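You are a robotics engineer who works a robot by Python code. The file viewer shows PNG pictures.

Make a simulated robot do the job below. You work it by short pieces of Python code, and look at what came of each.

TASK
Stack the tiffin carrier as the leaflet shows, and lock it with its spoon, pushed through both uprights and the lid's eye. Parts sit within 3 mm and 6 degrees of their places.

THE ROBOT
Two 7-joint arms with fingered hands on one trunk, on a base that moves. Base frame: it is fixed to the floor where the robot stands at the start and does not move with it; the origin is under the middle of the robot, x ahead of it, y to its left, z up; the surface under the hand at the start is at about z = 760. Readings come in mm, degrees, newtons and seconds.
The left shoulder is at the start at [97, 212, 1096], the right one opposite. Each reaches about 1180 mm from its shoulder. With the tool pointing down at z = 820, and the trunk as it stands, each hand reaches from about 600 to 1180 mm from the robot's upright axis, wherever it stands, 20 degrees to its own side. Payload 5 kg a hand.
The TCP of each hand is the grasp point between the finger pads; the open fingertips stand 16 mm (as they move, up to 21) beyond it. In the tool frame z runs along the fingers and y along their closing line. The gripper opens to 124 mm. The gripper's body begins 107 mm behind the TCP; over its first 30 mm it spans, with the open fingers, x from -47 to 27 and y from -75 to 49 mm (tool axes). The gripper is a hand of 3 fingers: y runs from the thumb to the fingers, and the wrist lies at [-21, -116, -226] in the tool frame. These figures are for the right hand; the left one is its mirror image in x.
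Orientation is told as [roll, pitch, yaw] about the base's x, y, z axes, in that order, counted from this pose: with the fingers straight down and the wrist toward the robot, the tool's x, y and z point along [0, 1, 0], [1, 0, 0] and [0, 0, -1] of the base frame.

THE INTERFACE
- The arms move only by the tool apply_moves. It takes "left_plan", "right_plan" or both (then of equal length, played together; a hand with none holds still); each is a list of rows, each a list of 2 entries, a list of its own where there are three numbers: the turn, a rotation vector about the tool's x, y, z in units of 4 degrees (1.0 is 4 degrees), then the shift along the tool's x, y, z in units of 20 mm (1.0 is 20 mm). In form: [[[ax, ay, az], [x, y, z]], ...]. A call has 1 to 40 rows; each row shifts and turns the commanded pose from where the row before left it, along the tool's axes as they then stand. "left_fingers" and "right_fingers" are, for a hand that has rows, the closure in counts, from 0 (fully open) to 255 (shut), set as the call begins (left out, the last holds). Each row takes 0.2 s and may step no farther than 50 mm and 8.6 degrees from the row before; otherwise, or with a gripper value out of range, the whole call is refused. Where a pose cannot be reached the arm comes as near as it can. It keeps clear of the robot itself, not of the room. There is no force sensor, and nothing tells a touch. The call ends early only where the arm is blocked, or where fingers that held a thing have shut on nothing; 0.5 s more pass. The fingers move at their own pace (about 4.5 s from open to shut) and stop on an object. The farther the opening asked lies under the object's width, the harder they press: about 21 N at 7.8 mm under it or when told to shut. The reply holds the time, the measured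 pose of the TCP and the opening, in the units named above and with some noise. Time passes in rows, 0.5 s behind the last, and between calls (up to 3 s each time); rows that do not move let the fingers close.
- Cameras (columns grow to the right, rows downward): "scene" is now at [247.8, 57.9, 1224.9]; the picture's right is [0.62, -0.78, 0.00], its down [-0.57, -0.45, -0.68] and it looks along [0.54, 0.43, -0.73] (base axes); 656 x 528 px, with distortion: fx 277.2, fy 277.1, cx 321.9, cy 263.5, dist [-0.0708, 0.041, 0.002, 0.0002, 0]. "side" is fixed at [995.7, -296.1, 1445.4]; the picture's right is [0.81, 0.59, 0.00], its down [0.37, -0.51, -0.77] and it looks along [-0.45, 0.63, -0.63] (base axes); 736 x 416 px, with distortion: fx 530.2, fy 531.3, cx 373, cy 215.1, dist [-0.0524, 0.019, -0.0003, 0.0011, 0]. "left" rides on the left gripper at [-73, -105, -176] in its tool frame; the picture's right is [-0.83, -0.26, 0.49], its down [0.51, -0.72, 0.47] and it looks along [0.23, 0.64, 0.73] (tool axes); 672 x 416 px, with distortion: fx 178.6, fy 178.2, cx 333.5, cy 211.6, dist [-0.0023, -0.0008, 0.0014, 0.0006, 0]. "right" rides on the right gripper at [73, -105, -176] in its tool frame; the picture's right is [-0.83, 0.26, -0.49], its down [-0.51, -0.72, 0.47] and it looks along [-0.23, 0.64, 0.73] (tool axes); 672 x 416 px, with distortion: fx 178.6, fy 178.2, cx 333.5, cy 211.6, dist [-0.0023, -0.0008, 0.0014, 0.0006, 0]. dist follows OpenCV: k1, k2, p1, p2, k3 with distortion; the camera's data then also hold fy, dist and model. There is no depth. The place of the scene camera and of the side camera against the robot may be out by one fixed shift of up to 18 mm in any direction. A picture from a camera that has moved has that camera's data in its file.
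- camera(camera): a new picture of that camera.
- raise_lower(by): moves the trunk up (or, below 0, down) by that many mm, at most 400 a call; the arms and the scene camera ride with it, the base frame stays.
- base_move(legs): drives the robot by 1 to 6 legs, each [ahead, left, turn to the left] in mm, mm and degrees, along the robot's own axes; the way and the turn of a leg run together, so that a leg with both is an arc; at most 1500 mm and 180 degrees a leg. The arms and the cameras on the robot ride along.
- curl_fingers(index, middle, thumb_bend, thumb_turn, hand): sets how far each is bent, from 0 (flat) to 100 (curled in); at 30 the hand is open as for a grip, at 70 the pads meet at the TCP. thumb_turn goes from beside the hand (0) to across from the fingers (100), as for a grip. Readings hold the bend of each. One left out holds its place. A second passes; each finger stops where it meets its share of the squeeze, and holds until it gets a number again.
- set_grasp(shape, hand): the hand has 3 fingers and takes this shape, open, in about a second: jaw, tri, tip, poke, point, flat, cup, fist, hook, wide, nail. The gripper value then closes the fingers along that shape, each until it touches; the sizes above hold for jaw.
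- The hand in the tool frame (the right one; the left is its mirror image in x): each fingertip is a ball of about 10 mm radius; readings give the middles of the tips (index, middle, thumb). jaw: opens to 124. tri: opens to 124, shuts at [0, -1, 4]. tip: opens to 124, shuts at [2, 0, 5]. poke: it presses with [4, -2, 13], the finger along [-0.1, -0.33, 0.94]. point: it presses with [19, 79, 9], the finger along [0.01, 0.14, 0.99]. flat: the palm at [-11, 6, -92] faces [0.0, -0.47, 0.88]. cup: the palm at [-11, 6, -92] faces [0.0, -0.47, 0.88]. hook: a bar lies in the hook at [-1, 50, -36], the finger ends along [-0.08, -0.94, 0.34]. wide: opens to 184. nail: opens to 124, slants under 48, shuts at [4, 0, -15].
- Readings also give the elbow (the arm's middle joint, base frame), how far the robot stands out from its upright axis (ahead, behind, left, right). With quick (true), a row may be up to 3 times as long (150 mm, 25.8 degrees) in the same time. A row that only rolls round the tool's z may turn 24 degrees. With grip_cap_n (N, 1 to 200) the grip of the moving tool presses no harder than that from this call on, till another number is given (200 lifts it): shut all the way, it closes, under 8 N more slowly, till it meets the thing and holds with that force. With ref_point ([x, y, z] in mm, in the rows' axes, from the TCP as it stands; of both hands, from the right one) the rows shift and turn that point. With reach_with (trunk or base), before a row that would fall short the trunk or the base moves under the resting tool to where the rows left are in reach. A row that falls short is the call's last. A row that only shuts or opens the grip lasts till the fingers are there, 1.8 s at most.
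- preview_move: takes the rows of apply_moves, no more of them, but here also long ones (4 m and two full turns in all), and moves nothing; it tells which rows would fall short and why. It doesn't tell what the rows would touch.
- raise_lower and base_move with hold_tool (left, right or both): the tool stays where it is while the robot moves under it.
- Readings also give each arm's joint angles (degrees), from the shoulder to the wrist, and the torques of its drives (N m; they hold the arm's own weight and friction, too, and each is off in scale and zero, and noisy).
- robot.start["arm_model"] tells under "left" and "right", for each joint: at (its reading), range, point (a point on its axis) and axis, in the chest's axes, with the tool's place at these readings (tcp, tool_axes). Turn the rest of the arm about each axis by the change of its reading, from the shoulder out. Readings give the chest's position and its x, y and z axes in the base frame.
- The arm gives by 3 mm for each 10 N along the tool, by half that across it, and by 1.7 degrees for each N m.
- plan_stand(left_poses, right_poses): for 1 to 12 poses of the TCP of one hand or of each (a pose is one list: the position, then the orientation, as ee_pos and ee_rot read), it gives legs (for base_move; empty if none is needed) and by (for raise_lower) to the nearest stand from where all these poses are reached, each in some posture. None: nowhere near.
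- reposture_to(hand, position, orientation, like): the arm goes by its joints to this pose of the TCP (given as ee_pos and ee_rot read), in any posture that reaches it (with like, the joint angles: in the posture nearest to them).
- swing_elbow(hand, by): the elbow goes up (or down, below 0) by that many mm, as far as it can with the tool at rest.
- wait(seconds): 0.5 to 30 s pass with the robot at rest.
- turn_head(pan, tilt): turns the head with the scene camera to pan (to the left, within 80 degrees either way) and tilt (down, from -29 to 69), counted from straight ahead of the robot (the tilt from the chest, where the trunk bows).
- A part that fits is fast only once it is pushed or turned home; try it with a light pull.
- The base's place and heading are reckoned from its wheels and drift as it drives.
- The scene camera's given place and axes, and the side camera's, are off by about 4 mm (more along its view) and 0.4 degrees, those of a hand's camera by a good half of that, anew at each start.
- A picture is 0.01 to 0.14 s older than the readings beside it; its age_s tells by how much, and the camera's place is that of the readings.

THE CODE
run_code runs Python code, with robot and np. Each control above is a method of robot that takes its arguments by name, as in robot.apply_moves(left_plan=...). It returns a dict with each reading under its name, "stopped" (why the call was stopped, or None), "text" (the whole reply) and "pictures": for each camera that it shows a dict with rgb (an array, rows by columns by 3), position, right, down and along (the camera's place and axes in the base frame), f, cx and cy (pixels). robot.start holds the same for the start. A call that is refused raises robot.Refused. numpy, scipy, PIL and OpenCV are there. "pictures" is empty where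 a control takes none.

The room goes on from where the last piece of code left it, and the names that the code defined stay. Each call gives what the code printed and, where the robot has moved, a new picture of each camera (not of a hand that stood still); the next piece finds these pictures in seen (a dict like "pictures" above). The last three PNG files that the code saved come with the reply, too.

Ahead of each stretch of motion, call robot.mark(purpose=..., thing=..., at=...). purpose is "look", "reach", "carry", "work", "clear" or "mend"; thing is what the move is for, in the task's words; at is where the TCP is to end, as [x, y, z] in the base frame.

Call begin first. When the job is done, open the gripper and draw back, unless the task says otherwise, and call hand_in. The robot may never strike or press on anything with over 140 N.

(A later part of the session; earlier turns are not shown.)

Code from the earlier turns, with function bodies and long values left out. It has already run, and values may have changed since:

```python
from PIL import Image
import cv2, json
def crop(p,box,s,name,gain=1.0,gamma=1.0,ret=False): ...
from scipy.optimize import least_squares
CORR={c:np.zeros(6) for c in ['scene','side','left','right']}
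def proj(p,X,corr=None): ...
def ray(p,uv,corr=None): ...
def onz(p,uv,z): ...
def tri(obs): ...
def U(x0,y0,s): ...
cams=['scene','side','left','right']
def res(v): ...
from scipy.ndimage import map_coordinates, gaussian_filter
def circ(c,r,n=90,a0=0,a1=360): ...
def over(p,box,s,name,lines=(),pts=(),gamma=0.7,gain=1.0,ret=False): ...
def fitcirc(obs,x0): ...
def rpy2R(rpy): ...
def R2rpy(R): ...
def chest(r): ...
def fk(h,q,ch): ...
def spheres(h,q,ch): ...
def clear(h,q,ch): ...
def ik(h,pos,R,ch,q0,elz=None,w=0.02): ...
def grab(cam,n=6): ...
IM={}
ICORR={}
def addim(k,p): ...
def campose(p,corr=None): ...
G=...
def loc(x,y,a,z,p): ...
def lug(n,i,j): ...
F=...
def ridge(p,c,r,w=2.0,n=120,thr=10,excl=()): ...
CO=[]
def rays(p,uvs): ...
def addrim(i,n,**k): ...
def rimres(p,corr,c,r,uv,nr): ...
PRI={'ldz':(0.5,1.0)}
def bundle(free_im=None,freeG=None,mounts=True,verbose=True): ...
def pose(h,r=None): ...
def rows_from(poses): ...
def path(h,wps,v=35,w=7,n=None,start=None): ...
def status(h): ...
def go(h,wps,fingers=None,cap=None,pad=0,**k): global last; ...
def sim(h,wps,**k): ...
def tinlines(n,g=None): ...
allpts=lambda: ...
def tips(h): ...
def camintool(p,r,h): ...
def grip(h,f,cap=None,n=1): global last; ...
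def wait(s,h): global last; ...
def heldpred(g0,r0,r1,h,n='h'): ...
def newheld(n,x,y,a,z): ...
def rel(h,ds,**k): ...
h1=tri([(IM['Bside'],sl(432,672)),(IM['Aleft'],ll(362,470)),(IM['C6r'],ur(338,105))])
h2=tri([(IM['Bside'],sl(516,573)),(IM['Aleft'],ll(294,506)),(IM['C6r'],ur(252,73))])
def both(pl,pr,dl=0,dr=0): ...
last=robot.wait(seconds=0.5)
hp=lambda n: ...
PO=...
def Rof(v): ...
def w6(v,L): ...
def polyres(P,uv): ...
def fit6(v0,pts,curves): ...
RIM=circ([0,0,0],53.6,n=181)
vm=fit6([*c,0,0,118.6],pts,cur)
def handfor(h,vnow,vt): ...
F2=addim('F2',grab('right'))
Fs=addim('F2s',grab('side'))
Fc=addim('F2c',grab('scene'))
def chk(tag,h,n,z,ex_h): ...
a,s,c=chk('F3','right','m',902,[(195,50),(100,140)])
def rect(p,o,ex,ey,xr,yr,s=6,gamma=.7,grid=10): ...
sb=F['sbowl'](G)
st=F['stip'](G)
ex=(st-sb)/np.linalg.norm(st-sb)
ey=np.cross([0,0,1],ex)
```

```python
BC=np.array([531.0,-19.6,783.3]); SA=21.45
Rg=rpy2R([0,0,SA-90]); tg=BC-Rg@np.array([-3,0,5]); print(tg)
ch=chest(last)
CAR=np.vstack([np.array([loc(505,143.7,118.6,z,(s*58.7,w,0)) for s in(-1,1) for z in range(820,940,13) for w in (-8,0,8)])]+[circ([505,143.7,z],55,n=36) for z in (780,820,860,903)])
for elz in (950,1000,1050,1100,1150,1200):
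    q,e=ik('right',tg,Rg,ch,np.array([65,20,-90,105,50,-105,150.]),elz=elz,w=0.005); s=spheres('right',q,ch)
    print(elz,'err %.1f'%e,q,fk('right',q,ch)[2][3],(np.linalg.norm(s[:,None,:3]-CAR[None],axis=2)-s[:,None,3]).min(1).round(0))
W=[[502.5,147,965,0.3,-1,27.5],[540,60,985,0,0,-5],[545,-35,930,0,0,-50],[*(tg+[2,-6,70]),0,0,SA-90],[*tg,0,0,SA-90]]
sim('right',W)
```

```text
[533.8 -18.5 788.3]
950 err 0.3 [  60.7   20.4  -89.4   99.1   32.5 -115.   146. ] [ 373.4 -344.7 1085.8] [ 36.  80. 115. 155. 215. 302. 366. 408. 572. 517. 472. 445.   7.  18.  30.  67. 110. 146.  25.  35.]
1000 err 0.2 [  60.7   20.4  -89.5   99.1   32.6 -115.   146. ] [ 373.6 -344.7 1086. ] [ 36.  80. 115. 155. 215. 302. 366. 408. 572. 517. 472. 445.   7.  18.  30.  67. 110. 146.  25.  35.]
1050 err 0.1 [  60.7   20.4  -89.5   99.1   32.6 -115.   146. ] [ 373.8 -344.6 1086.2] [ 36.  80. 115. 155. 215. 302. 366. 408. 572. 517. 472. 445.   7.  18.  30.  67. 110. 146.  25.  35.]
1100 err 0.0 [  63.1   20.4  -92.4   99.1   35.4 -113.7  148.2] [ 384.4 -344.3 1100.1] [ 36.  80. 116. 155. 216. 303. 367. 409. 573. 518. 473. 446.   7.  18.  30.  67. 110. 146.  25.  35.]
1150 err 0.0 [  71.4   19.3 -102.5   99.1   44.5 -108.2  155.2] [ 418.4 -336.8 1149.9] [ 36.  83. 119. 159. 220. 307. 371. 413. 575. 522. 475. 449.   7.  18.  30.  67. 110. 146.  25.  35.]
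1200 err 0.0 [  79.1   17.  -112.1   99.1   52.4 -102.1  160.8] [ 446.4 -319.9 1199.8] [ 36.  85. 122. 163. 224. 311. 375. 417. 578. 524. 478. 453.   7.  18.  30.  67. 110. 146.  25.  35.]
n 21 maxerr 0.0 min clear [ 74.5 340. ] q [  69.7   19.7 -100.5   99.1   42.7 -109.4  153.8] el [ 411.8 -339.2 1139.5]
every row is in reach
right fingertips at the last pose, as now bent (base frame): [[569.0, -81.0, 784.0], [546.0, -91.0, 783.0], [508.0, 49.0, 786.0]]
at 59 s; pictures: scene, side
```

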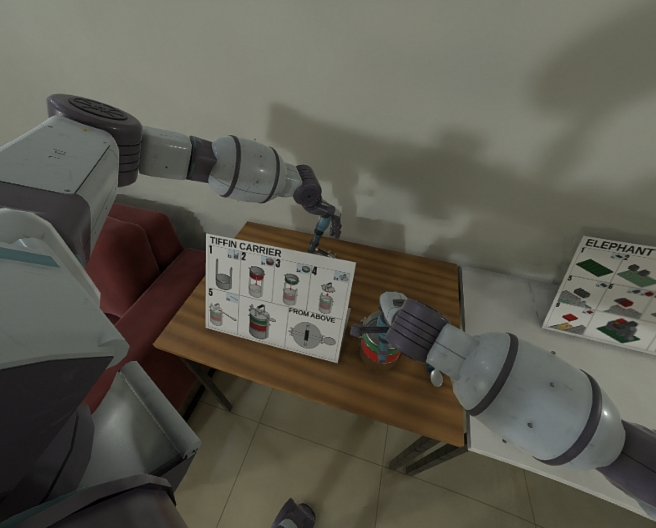

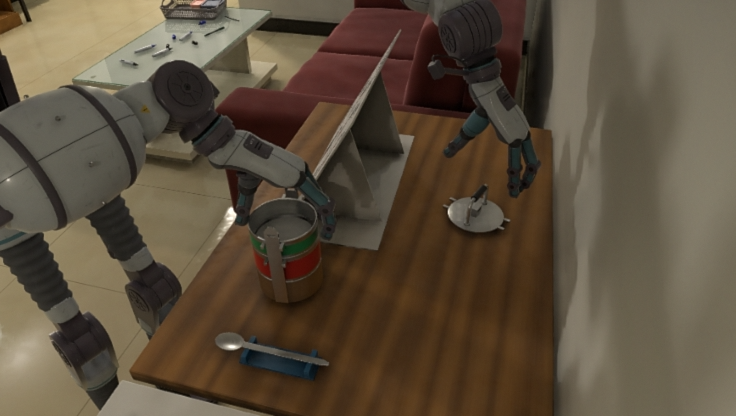

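```python
H=np.array([684.4,489.2,822.7]); tl_=H-rpy2R([0,12,1.7])@np.array([2,0,3.5])
pr=path('right',[[502.5,147,968,0.3,-1,27.5]],v=18)
last=robot.apply_moves(right_plan=rows_from(pr)); status('right')
pr=path('right',[[540,70,992,0,0,-3],[548,-35,940,0,0,-50],[*(tg+[2,-6,70]),0,0,SA-90],[*(tg+[0,0,32]),0,0,SA-90]],v=25,w=7)
pl=path('left',[[*tl_,0,12,1.7]],n=len(pr)-1)
rl,rr_,m=both(pl,pr)
q=np.array(last['right_joint angles']); d=[]
for p,R in pr:
    q,e=ik('right',p,R,ch,q); s=spheres('right',q,ch); d.append((np.linalg.norm(s[:,None,:3]-CAR[None],axis=2)-s[:,None,3]).min())
print(np.array(d)); assert min(d)>15 and m[2:].min()>25
robot.mark(purpose="reach",thing="spoon",at=tg.tolist())
last=robot.apply_moves(left_plan=rl,right_plan=rr_,left_fingers=185,right_fingers=158); status('left'); status('right')
H1=addim('H1',grab('right')); Hl=addim('H1l',grab('left')); Hs=addim('H1s',grab('side')); Hc=addim('H1c',grab('scene'))
a=np.radians(np.linspace(18,342,80)); SP=np.vstack([np.c_[24*np.cos(a),16*np.sin(a),0*a],[[147,-5,0],[159,-2,0],[159,2,0],[147,5,0],[22.8,5,0]]])
vs=np.r_[BC,0,0,SA]
over(H1,(120,150,400,350),5,'a.png',lines=[w6(vs,SP)],pts=tips('right'),gamma=.6)
over(Hl,(270,160,450,350),6,'b.png',lines=[circ([G['lx'],G['ly'],G['lz']],55),[h1,h2]],pts=hp('l')+tips('left'),gamma=.6)
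over(Hs,(140,150,350,390),5,'c.png',lines=[w6(vs,SP)],pts=tips('right'))
```

```text
stopped: None | t 62.6
right [503.1, 147.8, 968.7] [0.0, -1.2, 27.5] w 117.1 [[8.6, 71.0, 4.0], [-15.6, 73.2, 5.7], [-0.5, -71.8, 1.8]] q [70.5, 23.3, -86.2, 120.7, 28.3, -81.5, 68.1] tq [35.54, 2.18, 16.48, 9.45, -0.9, 0.69, -0.06] el [411.1, -369.4, 1158.1] chest [-8.3, 0.5, 1374.5] clear [ 72.5 343.9]
rows 19 min[-errL,-errR,arms,Lleaf,Lwall,Rleaf,Rwall,Lup,Rup] [ -0.   -0.  192.6  63.   47.9  73.9 337.2 242.8  37.2] [  88.7   61.4 -113.6   82.7   71.3  -35.4   36.8] [  71.5   20.4  -99.3  102.1   44.6 -111.9  154.1]
[63.4 66.5 65.4 64.8 69.3 76.6 84.6 83.2 81.4 79.5 77.4 74.2 68.5 57.7 45.5 38.5 32.4 30.4 25.8 25.6]
stopped: None | t 66.8
left [684.1, 488.4, 830.1] [0.3, 12.0, 1.8] w 36.4 [[-8.2, 27.0, 4.0], [15.2, 26.9, 5.1], [0.1, -28.0, 3.4]] q [88.7, 61.6, -113.3, 82.9, 71.2, -35.9, 36.7] tq [31.01, 4.08, 13.83, -3.96, -0.05, 0.56, 0.46] el [260.7, 616.3, 1313.8] chest [-8.5, 0.4, 1374.7] clear [64.7 49.1]
stopped: None | t 66.8
right [532.5, -18.2, 818.6] [-0.2, 0.0, -68.5] w 46.6 [[9.2, 33.4, 4.8], [-15.9, 33.5, 5.1], [-0.5, -34.7, 2.8]] q [73.2, 20.0, -101.5, 101.9, 46.6, -110.4, 155.5] tq [36.25, 2.16, 14.92, 8.82, -0.54, -1.09, -0.22] el [425.0, -339.1, 1165.5] chest [-8.5, 0.4, 1374.7] clear [139.7 371.7]
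at 67 s; pictures: scene, right, left, side, a.png, b.png, c.png
```

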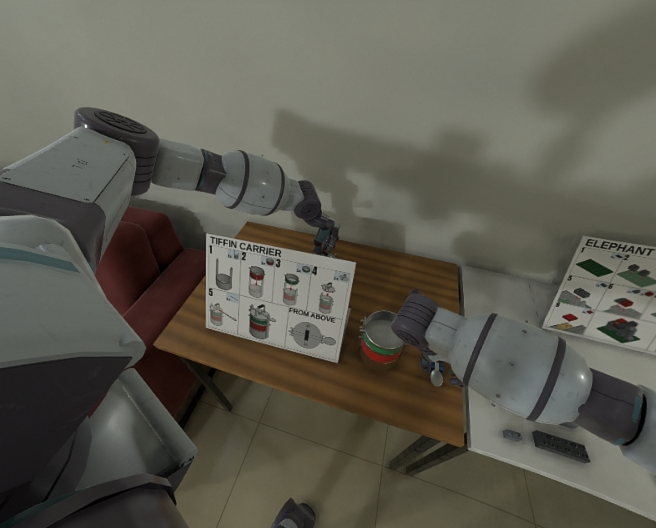

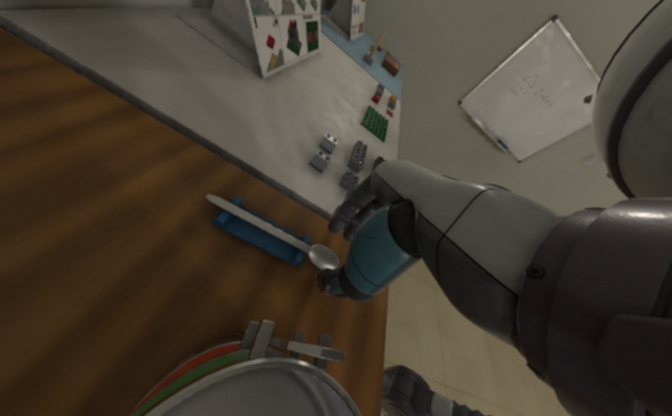

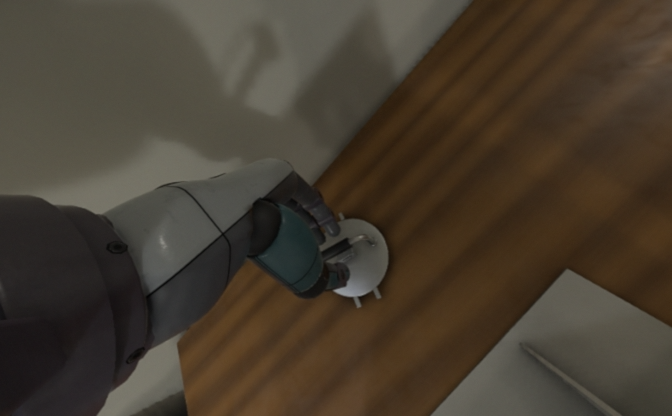

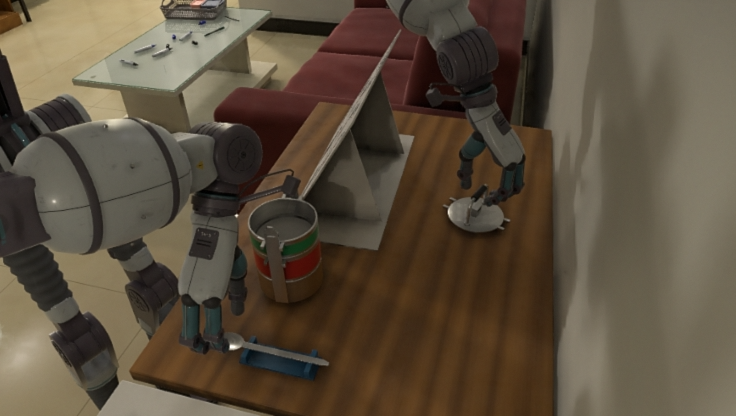

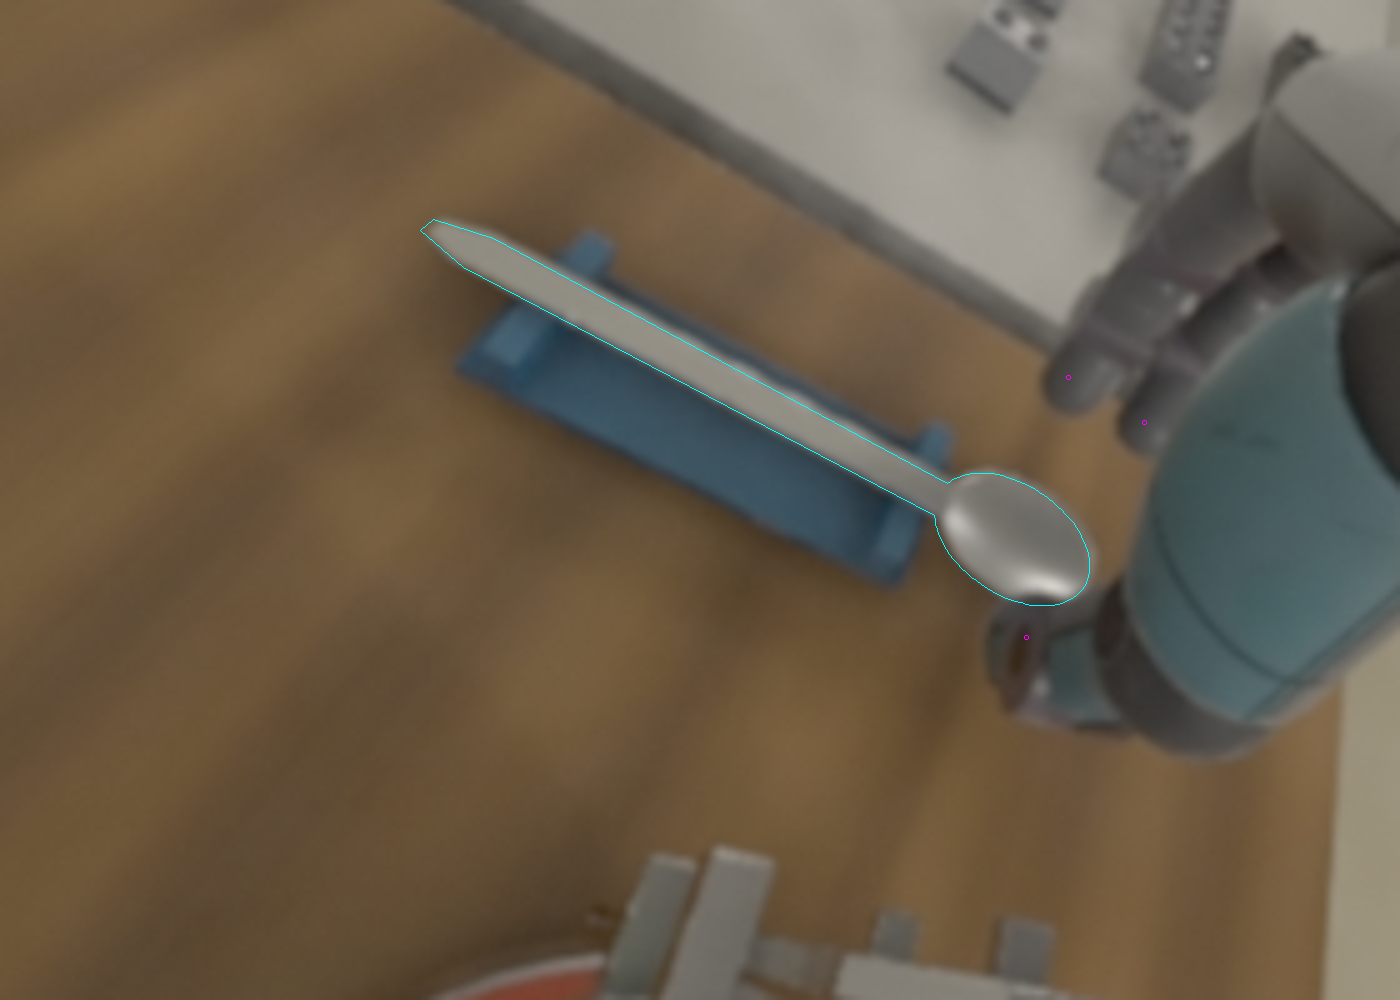

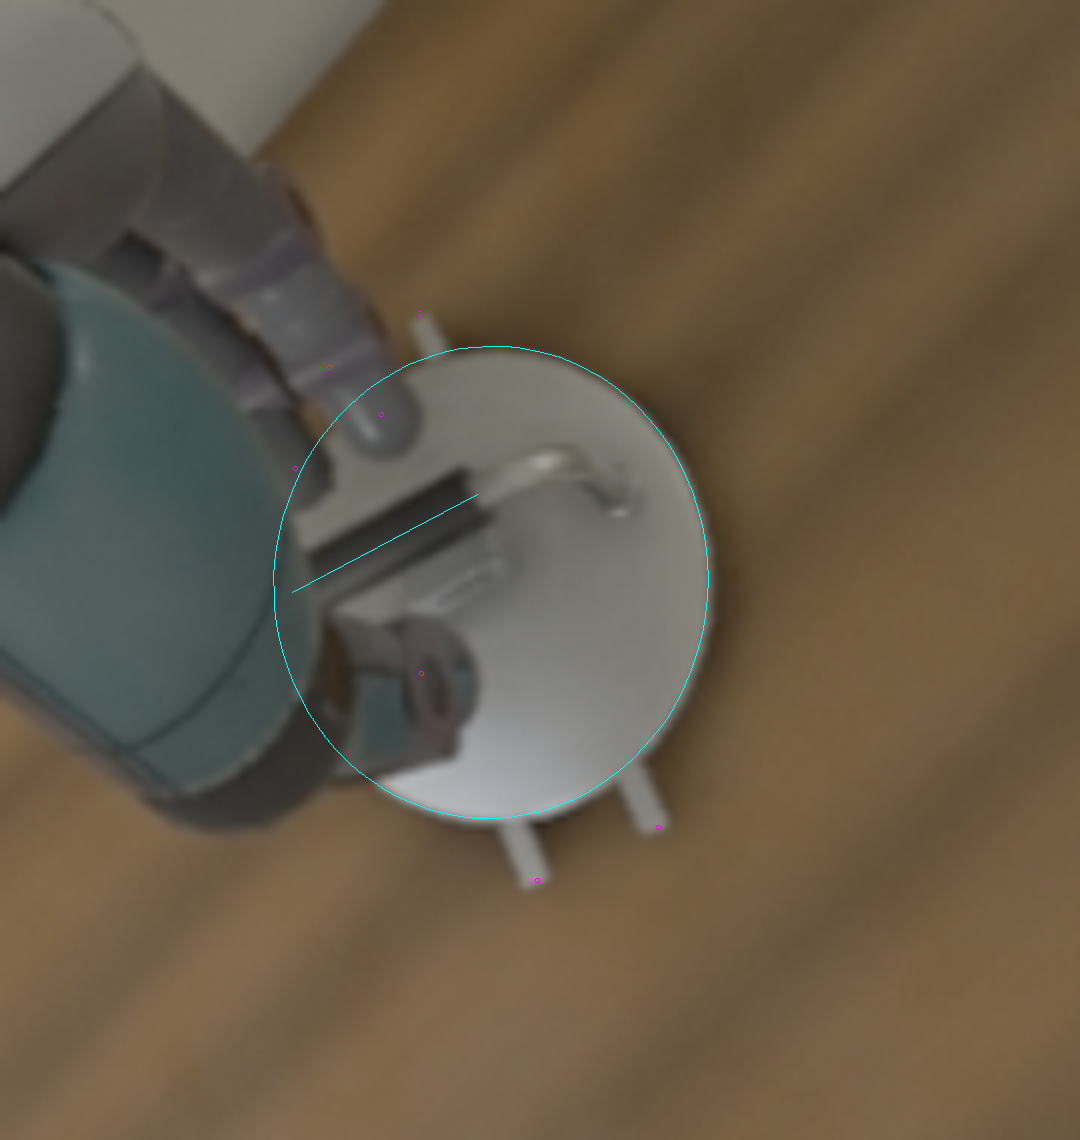

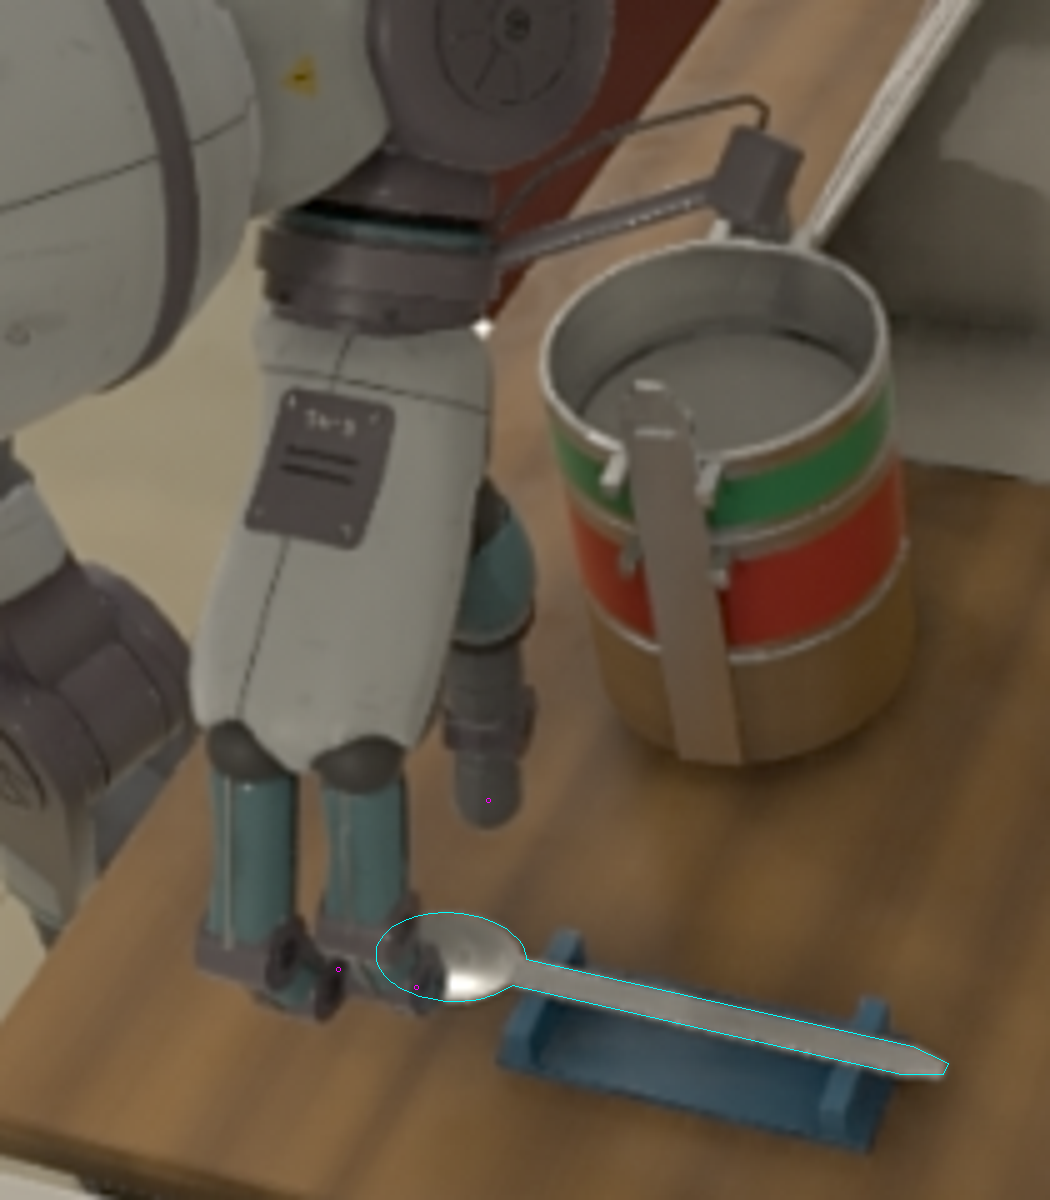

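```python
def mountR(h):
    m=1 if h=='right' else -1
    u,s,vt=np.linalg.svd(np.array([[-0.83,0.26*m,-0.493*m],[-0.508*m,-0.721,0.471],[-0.232*m,0.642,0.731]]).T); return u@vt,np.array([73.2*m,-104.8,-175.7])
def toolfrom(p):
    Rc,tc=campose(p,ICORR[p['id']]); Rm,tm=mountR(p['name']); R=Rc@Rm.T; return tc-R@tm,R
def edges(p,X,Xout,chan,w=2.5,thr=3,sign=0):
    # X: outline points, Xout: same points pushed outward; returns index, edge pixel, unit normal
    uv=proj(p,X); T=proj(p,Xout[1])-uv; N=np.c_[T[:,1],-T[:,0]]; N/=np.linalg.norm(N,axis=1)[:,None]
    N*=np.sign(((proj(p,Xout[0])-uv)*N).sum(1))[:,None]
    s=np.arange(-w-1,w+1.01,0.1); Q=uv[:,None]+s[None,:,None]*N[:,None]
    V=map_coordinates(chan,[Q[...,1],Q[...,0]],order=3,mode='nearest'); D=V[:,:-20]-V[:,20:]; D=np.abs(D) if sign==0 else sign*D
    k=D.argmax(1); i=np.arange(len(k)); ok=(D[i,k]>thr)&(k>0)&(k<D.shape[1]-1)
    return i[ok],Q[i,k+10][ok],N[ok]
a=np.radians(np.arange(30,331,7.5)); xs=np.arange(28,146,3.)
SO=np.vstack([np.c_[24*np.cos(a),16*np.sin(a),0*a],np.c_[xs,5+0*xs,0*xs],np.c_[xs,-5+0*xs,0*xs]])
SN=np.vstack([np.c_[16*np.cos(a),24*np.sin(a),0*a],np.c_[0*xs,1+0*xs,0*xs],np.c_[0*xs,-1+0*xs,0*xs]]); SN/=np.linalg.norm(SN,axis=1)[:,None]; ST=np.c_[-SN[:,1],SN[:,0],SN[:,2]]
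def spoonedges(p,v,mask=None,sign=1,**k):
    idx=np.arange(len(SO)) if mask is None else np.where(mask)[0]
    i,uv,N=edges(p,w6(v,SO[idx]),(w6(v,SO[idx]+SN[idx]),w6(v,SO[idx]+ST[idx])),np.asarray(p['rgb'],float).min(2),sign=sign,**k); return idx[i],uv,N
ids=['H1','D1','C9','C8','C6','F3s','Ascene','Aright']
E={i:spoonedges(IM[i],vs,thr=8) for i in ids}; I0={i:ICORR[i].copy() for i in ids}
def r(x):
    v=np.r_[x[:3],0,0,x[3]]; o=[]
    for j,i in enumerate(ids):
        d=x[4+7*j:10+7*j]; k,uv,N=E[i]
        o.append((((proj(IM[i],w6(v,SO[k]),CORR[IM[i]['name']]+I0[i]+d)-uv)*N).sum(1)+x[10+7*j])/0.6)
        o.append(np.r_[d[:3]/(0.8 if i=='H1' else 0.3),d[3:]/(0.15 if i=='H1' else 0.04)])
    return np.concatenate(o)
o=least_squares(r,np.r_[BC,SA,np.zeros(7*len(ids))],loss='soft_l1'); print(o.x[:4].round(2).tolist()); print(o.x[4:].reshape(-1,7).round(2).tolist())
ICORR['H1']=o.x[4:10]; vs=np.r_[o.x[:3],0,0,o.x[3]]
t,R=toolfrom(H1); print('tool',t,R2rpy(R),'bowl in tool',R.T@(vs[:3]-t))
t,R=toolfrom(Hl); print('left tool',t,R2rpy(R),'handle in tool',R.T@(H-t))
G['ma']=118.6
over(H1,(200,290,380,416),7,'a.png',lines=tinlines('m'),pts=hp('mk'),gamma=.6)
```

```text
[531.55, -19.98, 780.64, 21.54]
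[[-1.84, 0.22, -0.88, -0.09, -0.12, 0.09, 0.42], [0.09, 0.15, -0.72, -0.01, 0.02, 0.0, 0.28], [-0.42, 0.04, 0.16, 0.01, -0.02, 0.01, 0.32], [0.05, -0.06, -0.09, 0.01, 0.01, -0.0, 0.35], [-0.01, 0.02, -0.04, -0.0, 0.0, 0.0, 0.38], [0.21, -0.0, -0.1, -0.11, 0.03, -0.11, 0.25], [-0.3, -0.0, -0.11, -0.03, -0.01, 0.03, 0.12], [0.18, -0.16, 0.2, 0.04, 0.03, -0.01, 0.54]]
tool [532.8 -16.5 816.9] [  0.    0.3 -68.5] bowl in tool [-2.4  3.  36.3]
left tool [683.5 488.8 828.2] [ 0.1 12.3  1.7] handle in tool [0.3 2.1 5.2]
at 67 s; pictures: a.png
```

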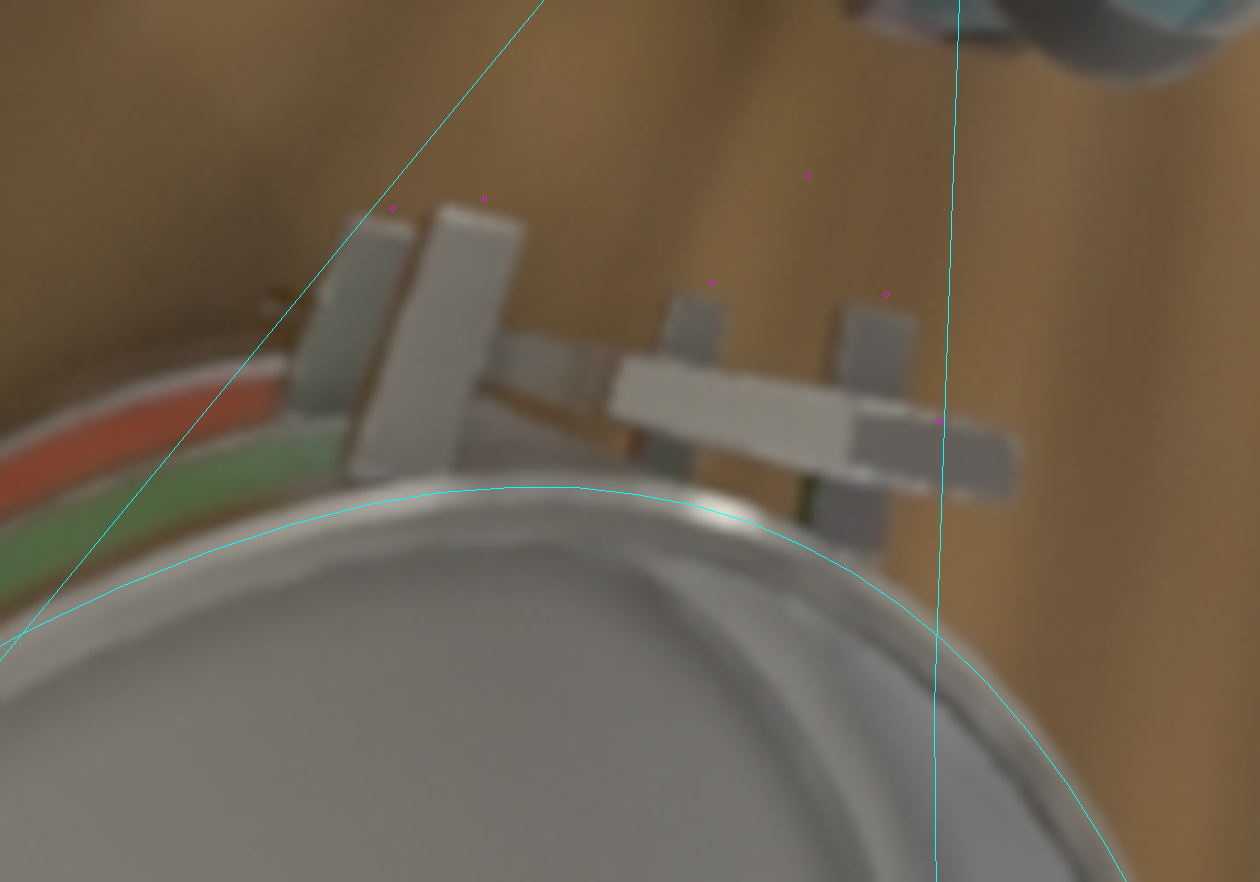

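```python
import inspect
ICORR['H1']=np.zeros(6); print('raw',toolfrom(H1)[0],last['right_ee_pos'])
EX=[]
def bundle(free_im=None,freeG=None,mounts=True,verbose=True):
    gk=list(G) if freeG is None else freeG; ik_=[i for i in (IM if free_im is None else free_im) if IM[i]['name']!='side']; ck=cams if mounts else []
    g0=np.array([G[k] for k in gk],float); byim={i:[o for o in PO if o[0]==i] for i in IM}
    def unpack(v):
        g=dict(G); g.update(zip(gk,v)); o=len(gk); C=dict(CORR); I=dict(ICORR)
        for c in ck: C[c]=v[o:o+6]; o+=6
        for i in ik_: I[i]=v[o:o+6]; o+=6
        return g,C,I
    def res(v):
        g,C,I=unpack(v); r=[(v[:len(gk)]-g0)/30]; cc={i:C[IM[i]['name']]+I[i] for i in IM}
        for i,ob in byim.items():
            if ob: r.append(((proj(IM[i],np.array([F[o[1]](g) for o in ob]),cc[i])-np.array([o[2] for o in ob]))/np.array([[o[3]] for o in ob])).ravel())
        for i,n,uv,nr in CO: r.append(rimres(IM[i],cc[i],np.array([g[n+'x'],g[n+'y'],g[n+'z']]),g['rr'],uv,nr)/(0.8 if i!='H1' else 2))
        for f in EX: r.append(f(g,cc))
        for c in ck: r.append(np.r_[C[c][:3]/(10 if c in('scene','side') else 1.4),C[c][3:]/(0.35 if c in('scene','side') else 0.2)])
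        for i in ik_: r.append(np.r_[I[i][:3]/0.7,I[i][3:]/0.12])
        r.append([(g[k]-m)/s for k,(m,s) in PRI.items()])
        return np.concatenate(r)
    v0=np.concatenate([g0]+[CORR[c] for c in ck]+[ICORR[i] for i in ik_])
    o=least_squares(res,v0,loss='soft_l1',f_scale=1.5,max_nfev=7); g,C,I=unpack(o.x); G.update(g); CORR.update(C); ICORR.update(I)
    if verbose:
        print({k:round(float(G[k]),1) for k in gk})
        for c in ck: print(c,np.round(CORR[c],2).tolist())
        print('big',[(i,k,np.round(proj(IM[i],F[k](G))-uv,1).tolist()) for i,k,uv,s in PO if np.abs(proj(IM[i],F[k](G))-uv).max()>2*s])
G.update(Sx=531.,Sy=-19.6,Sz=782.,Sa=21.5,Se1=24.,Se2=16.,Sl=159.,Sb_left=.3,Sb_right=.4,Sb_side=.25,Sb_scene=.15)
F['stip']=lambda g:loc(g['Sx'],g['Sy'],g['Sa'],g['Sz'],(g['Sl'],0,0.3))
PO[:]=[o for o in PO if o[1]!='sbowl']
def spres(g,cc):
    v=np.array([g['Sx'],g['Sy'],g['Sz'],0,0,g['Sa']]); O=SO.copy(); O[:41]*=[g['Se1']/24,g['Se2']/16,1]
    return np.concatenate([(((proj(IM[i],w6(v,O[k]),cc[i])-uv)*N).sum(1)+g['Sb_'+IM[i]['name']])/1.0 for i,(k,uv,N) in E.items()])
EX.append(spres)
u7=U(200,290,7)
PO+=[('H1',k,np.array(u7(*q)),1.0) for k,q in [('kRf',(385,220)),('mRf',(483,213)),('kRn',(702,296)),('mRn',(881,309))]]
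u5=U(140,150,5)
PO+=[('H1s','mRn',np.array(u5(610,482)),.5),('H1s','mRf',np.array(u5(705,491)),.5),('H1','stip',np.array(U(120,150,5)(428,226)),.6)]
print(addrim('H1s','m',thr=5,excl=[(280,320),(100,140)]),addrim('H1c','m',thr=4,excl=[(260,50)]),addrim('H1','m',thr=2,w=3,excl=[(350,250)]))
used={o[0] for o in PO}|{c[0] for c in CO}|set(E)
bundle(free_im=[i for i in IM if i in used])
print(ICORR['H1'].round(2).tolist())
vs=np.array([G['Sx'],G['Sy'],G['Sz'],0,0,G['Sa']])
t,R=toolfrom(H1); print('tool',t,R2rpy(R),'bowl in tool',R.T@(vs[:3]-t))
tp=[t+R@np.array(f) for f in last['right_fingertips']]
def ball(p,c,r=10):
    d=c-campose(p)[1]; d/=np.linalg.norm(d); a=np.cross(d,[0,0,1]); a/=np.linalg.norm(a); b=np.cross(d,a); th=np.linspace(0,6.284,40); return c+r*(np.cos(th)[:,None]*a+np.sin(th)[:,None]*b)
over(Hs,(175,270,275,370),10,'a.png',lines=[w6(vs,SP)]+[ball(Hs,x) for x in tp])
over(H1,(290,200,390,310),9,'b.png',lines=[w6(vs,SP)]+[ball(H1,x) for x in tp],gamma=.55)
over(Hc,(400,340,480,410),12,'c.png',lines=[w6(vs,SP)]+[ball(Hc,x) for x in tp],gamma=.6)
```

```text
raw [531.6 -18.7 817.7] [532.5, -18.2, 818.6]
94 44 2
{'bx': 506.3, 'by': 143.6, 'ba': 118.7, 'bz': 817.1, 'rr': 53.7, 'ud': 58.8, 'uz': 937.1, 'sz': 918.0, 'la': 66.2, 'lb': 14.5, 'ldz': 1.5, 'gx': 774.3, 'gy': 218.0, 'ga': 89.8, 'gz': 801.1, 'rx': 589.5, 'ry': 674.9, 'ra': -18.0, 'rz': 819.7, 'lx': 684.2, 'ly': 489.2, 'lya': 1.7, 'lz': 773.8, 'stx': 678.9, 'sty': 38.7, 'stz': 783.9, 'sbx': 509.6, 'sby': -30.6, 'cx': 583.3, 'cy': 292.8, 'cz': 764.8, 'qx': 657.3, 'qy': 696.6, 'qa': -15.6, 'qz': 819.7, 'hx': 504.6, 'hy': 144.0, 'ha': 118.4, 'hz': 1006.7, 'ix': 507.1, 'iy': 142.3, 'ia': 118.6, 'iz': 941.2, 'jx': 505.2, 'jy': 144.5, 'ja': 118.6, 'jz': 869.0, 'kx': 504.5, 'ky': 143.8, 'ka': 118.4, 'kz': 868.8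, 'Bx': 505.5, 'By': 143.3, 'Ba': 118.7, 'mx': 503.9, 'my': 143.8, 'ma': 118.4, 'mz': 902.9, 'Sx': 530.3, 'Sy': -20.1, 'Sz': 783.0, 'Sa': 21.5, 'Se1': 23.0, 'Se2': 15.8, 'Sl': 159.8, 'Sb_left': 0.4, 'Sb_right': 0.5, 'Sb_side': 0.3, 'Sb_scene': 0.2}
scene [8.83, -8.19, -1.71, 0.05, 0.2, -0.03]
side [8.04, 0.68, -6.12, 0.17, -0.24, -0.03]
left [-0.1, -0.04, 1.7, 0.03, 0.02, -0.15]
right [0.22, -0.51, -1.82, 0.06, -0.01, 0.04]
big [('Aleft', 'g-n', [-0.1, -0.9])]
[-0.7, 0.18, -0.05, -0.12, -0.01, 0.06]
tool [531.7 -17.8 817.1] [ -0.1   0.3 -68.6] bowl in tool [-2.   1.8 34.1]
at 67 s; pictures: a.png, b.png, c.png
```

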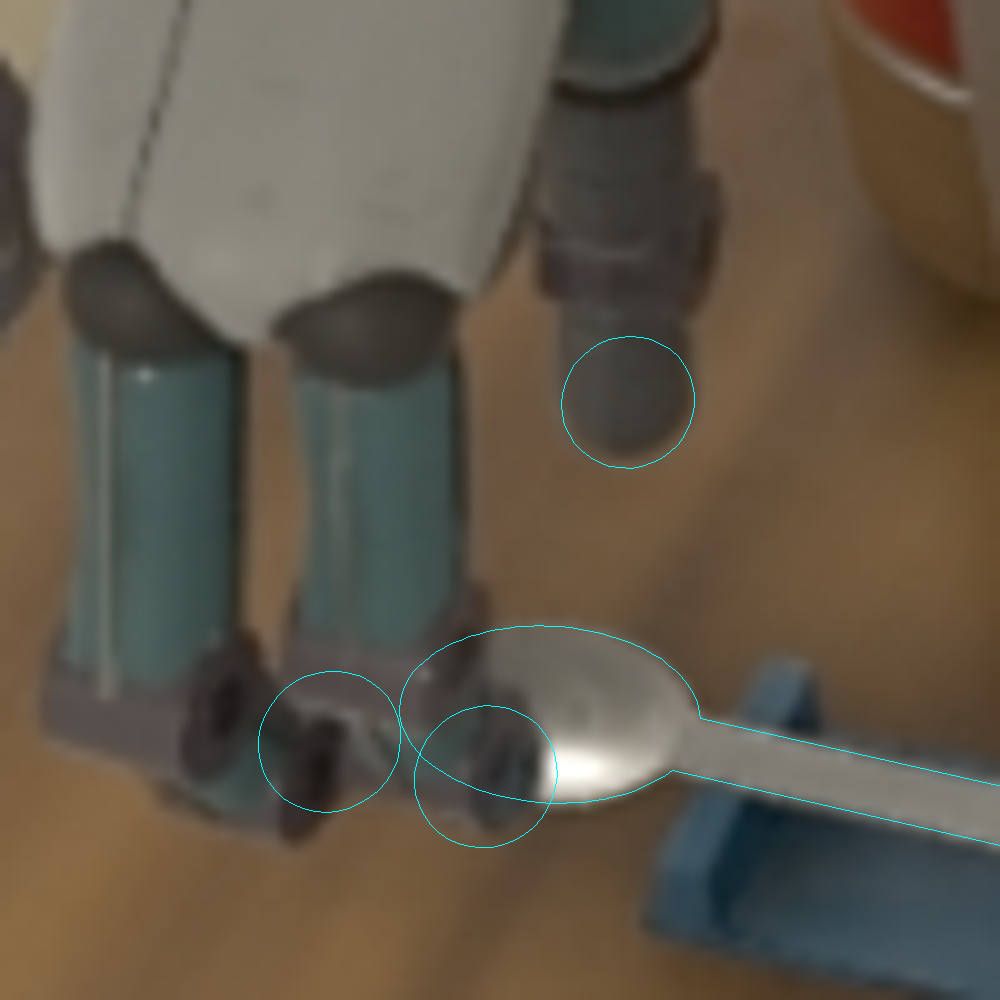

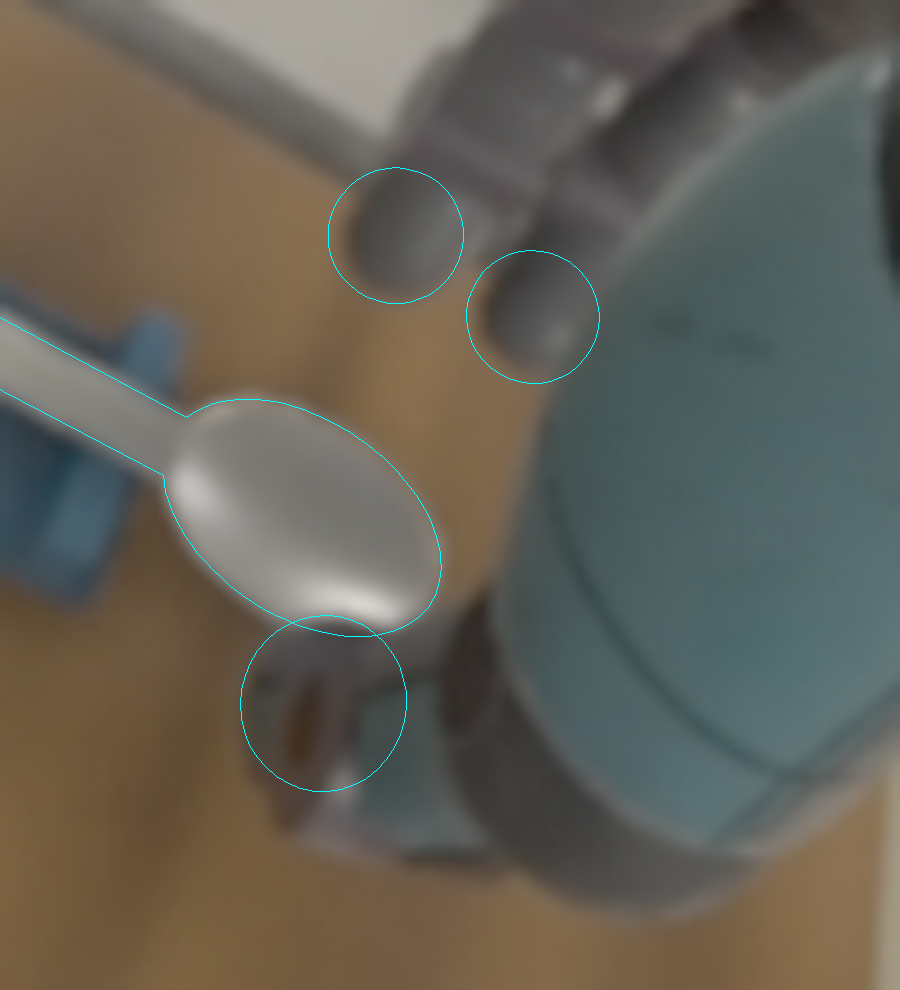

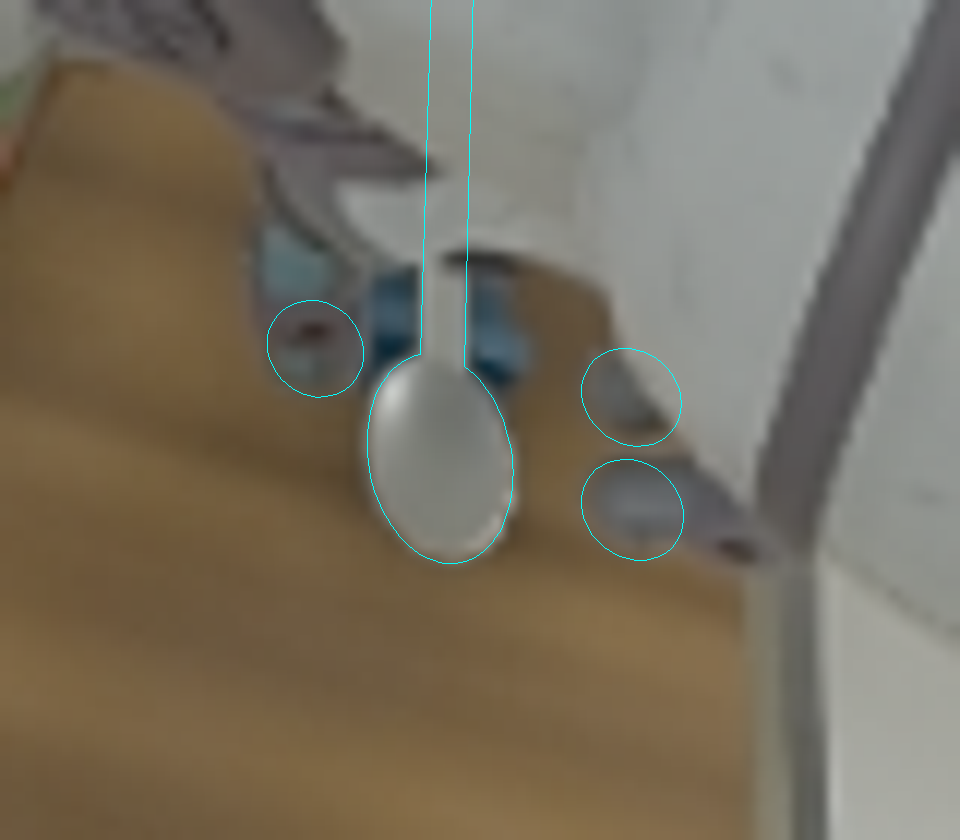

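```python
def trows(d,n,rot=(0,0,0)):
    sp=np.minimum(1,np.minimum(np.arange(1,n+1),np.arange(n,0,-1))/2); sp=sp/sp.sum()
    return [[(np.array(rot)*s/4).tolist(),(np.array(d)*s/20).tolist()] for s in sp]
last=robot.apply_moves(right_plan=trows([1,2.3,30.5],5),left_plan=trows([-1.5,2,2.8],5)); status('left'); status('right')
H2=addim('H2',grab('right')); Hl=addim('H2l',grab('left')); Hs=addim('H2s',grab('side')); Hc=addim('H2c',grab('scene'))
SO[:41]*=[23/24,15.8/16,1]; G.update(Se1=24.,Se2=16.)
a=np.radians(np.linspace(18,342,80)); SP=np.vstack([np.c_[23*np.cos(a),15.8*np.sin(a),0*a],[[147.5,-5,0],[159.5,-2,0],[159.5,2,0],[147.5,5,0],[21.9,5,0]]])
E['H2']=spoonedges(H2,vs,mask=SO[:,0]>14,thr=8); bundle(free_im=['H2'],freeG=['Sl'],mounts=False,verbose=False)
t,R=toolfrom(H2); print('tool',t,R2rpy(R),'bowl in tool',R.T@(vs[:3]-t),ICORR['H2'])
tp=[t+R@np.array(f) for f in last['right_fingertips']]
over(Hs,(175,280,275,380),9,'a.png',lines=[w6(vs,SP)]+[ball(Hs,x) for x in tp])
over(H2,(180,160,390,310),6,'b.png',lines=[w6(vs,SP)]+[ball(H2,x) for x in tp],gamma=.55)
over(Hc,(400,340,480,410),12,'c.png',lines=[w6(vs,SP)]+[ball(Hc,x) for x in tp],gamma=.6)
t,R=toolfrom(Hl); print('left tool',t,R2rpy(R),'handle in tool',R.T@(H-t))
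```

```text
stopped: None | t 68.1
left [685.5, 487.0, 825.7] [0.3, 12.0, 1.8] w 36.4 [[-8.2, 27.0, 4.0], [15.2, 26.9, 5.1], [0.1, -28.0, 3.4]] q [88.3, 61.2, -113.3, 82.4, 71.3, -35.6, 36.7] tq [30.64, 3.7, 13.97, -4.17, -0.09, 0.59, 0.5] el [263.4, 613.2, 1312.9] chest [-8.4, -0.0, 1374.3] clear [62.1 48.2]
stopped: None | t 68.1
right [533.5, -19.7, 789.0] [-0.1, 0.1, -68.5] w 46.6 [[9.2, 33.4, 4.8], [-15.9, 33.5, 5.1], [-0.5, -34.7, 2.8]] q [71.7, 19.4, -103.0, 99.1, 45.0, -107.8, 155.2] tq [36.62, 1.13, 15.38, 8.53, -0.74, -1.12, -0.03] el [418.7, -339.5, 1155.2] chest [-8.4, -0.0, 1374.3] clear [139.7 371.4]
tool [534.2 -19.7 787.6] [ -0.1   0.4 -68.5] bowl in tool [-3.7 -1.   4.6] [ 0.   0.4 -0.1 -0.   0.  -0. ]
left tool [685.3 487.9 824.9] [ 0.1 12.2  1.8] handle in tool [ 1.3 -0.4  2.3]
at 68 s; pictures: scene, right, left, side, a.png, b.png, c.png
```

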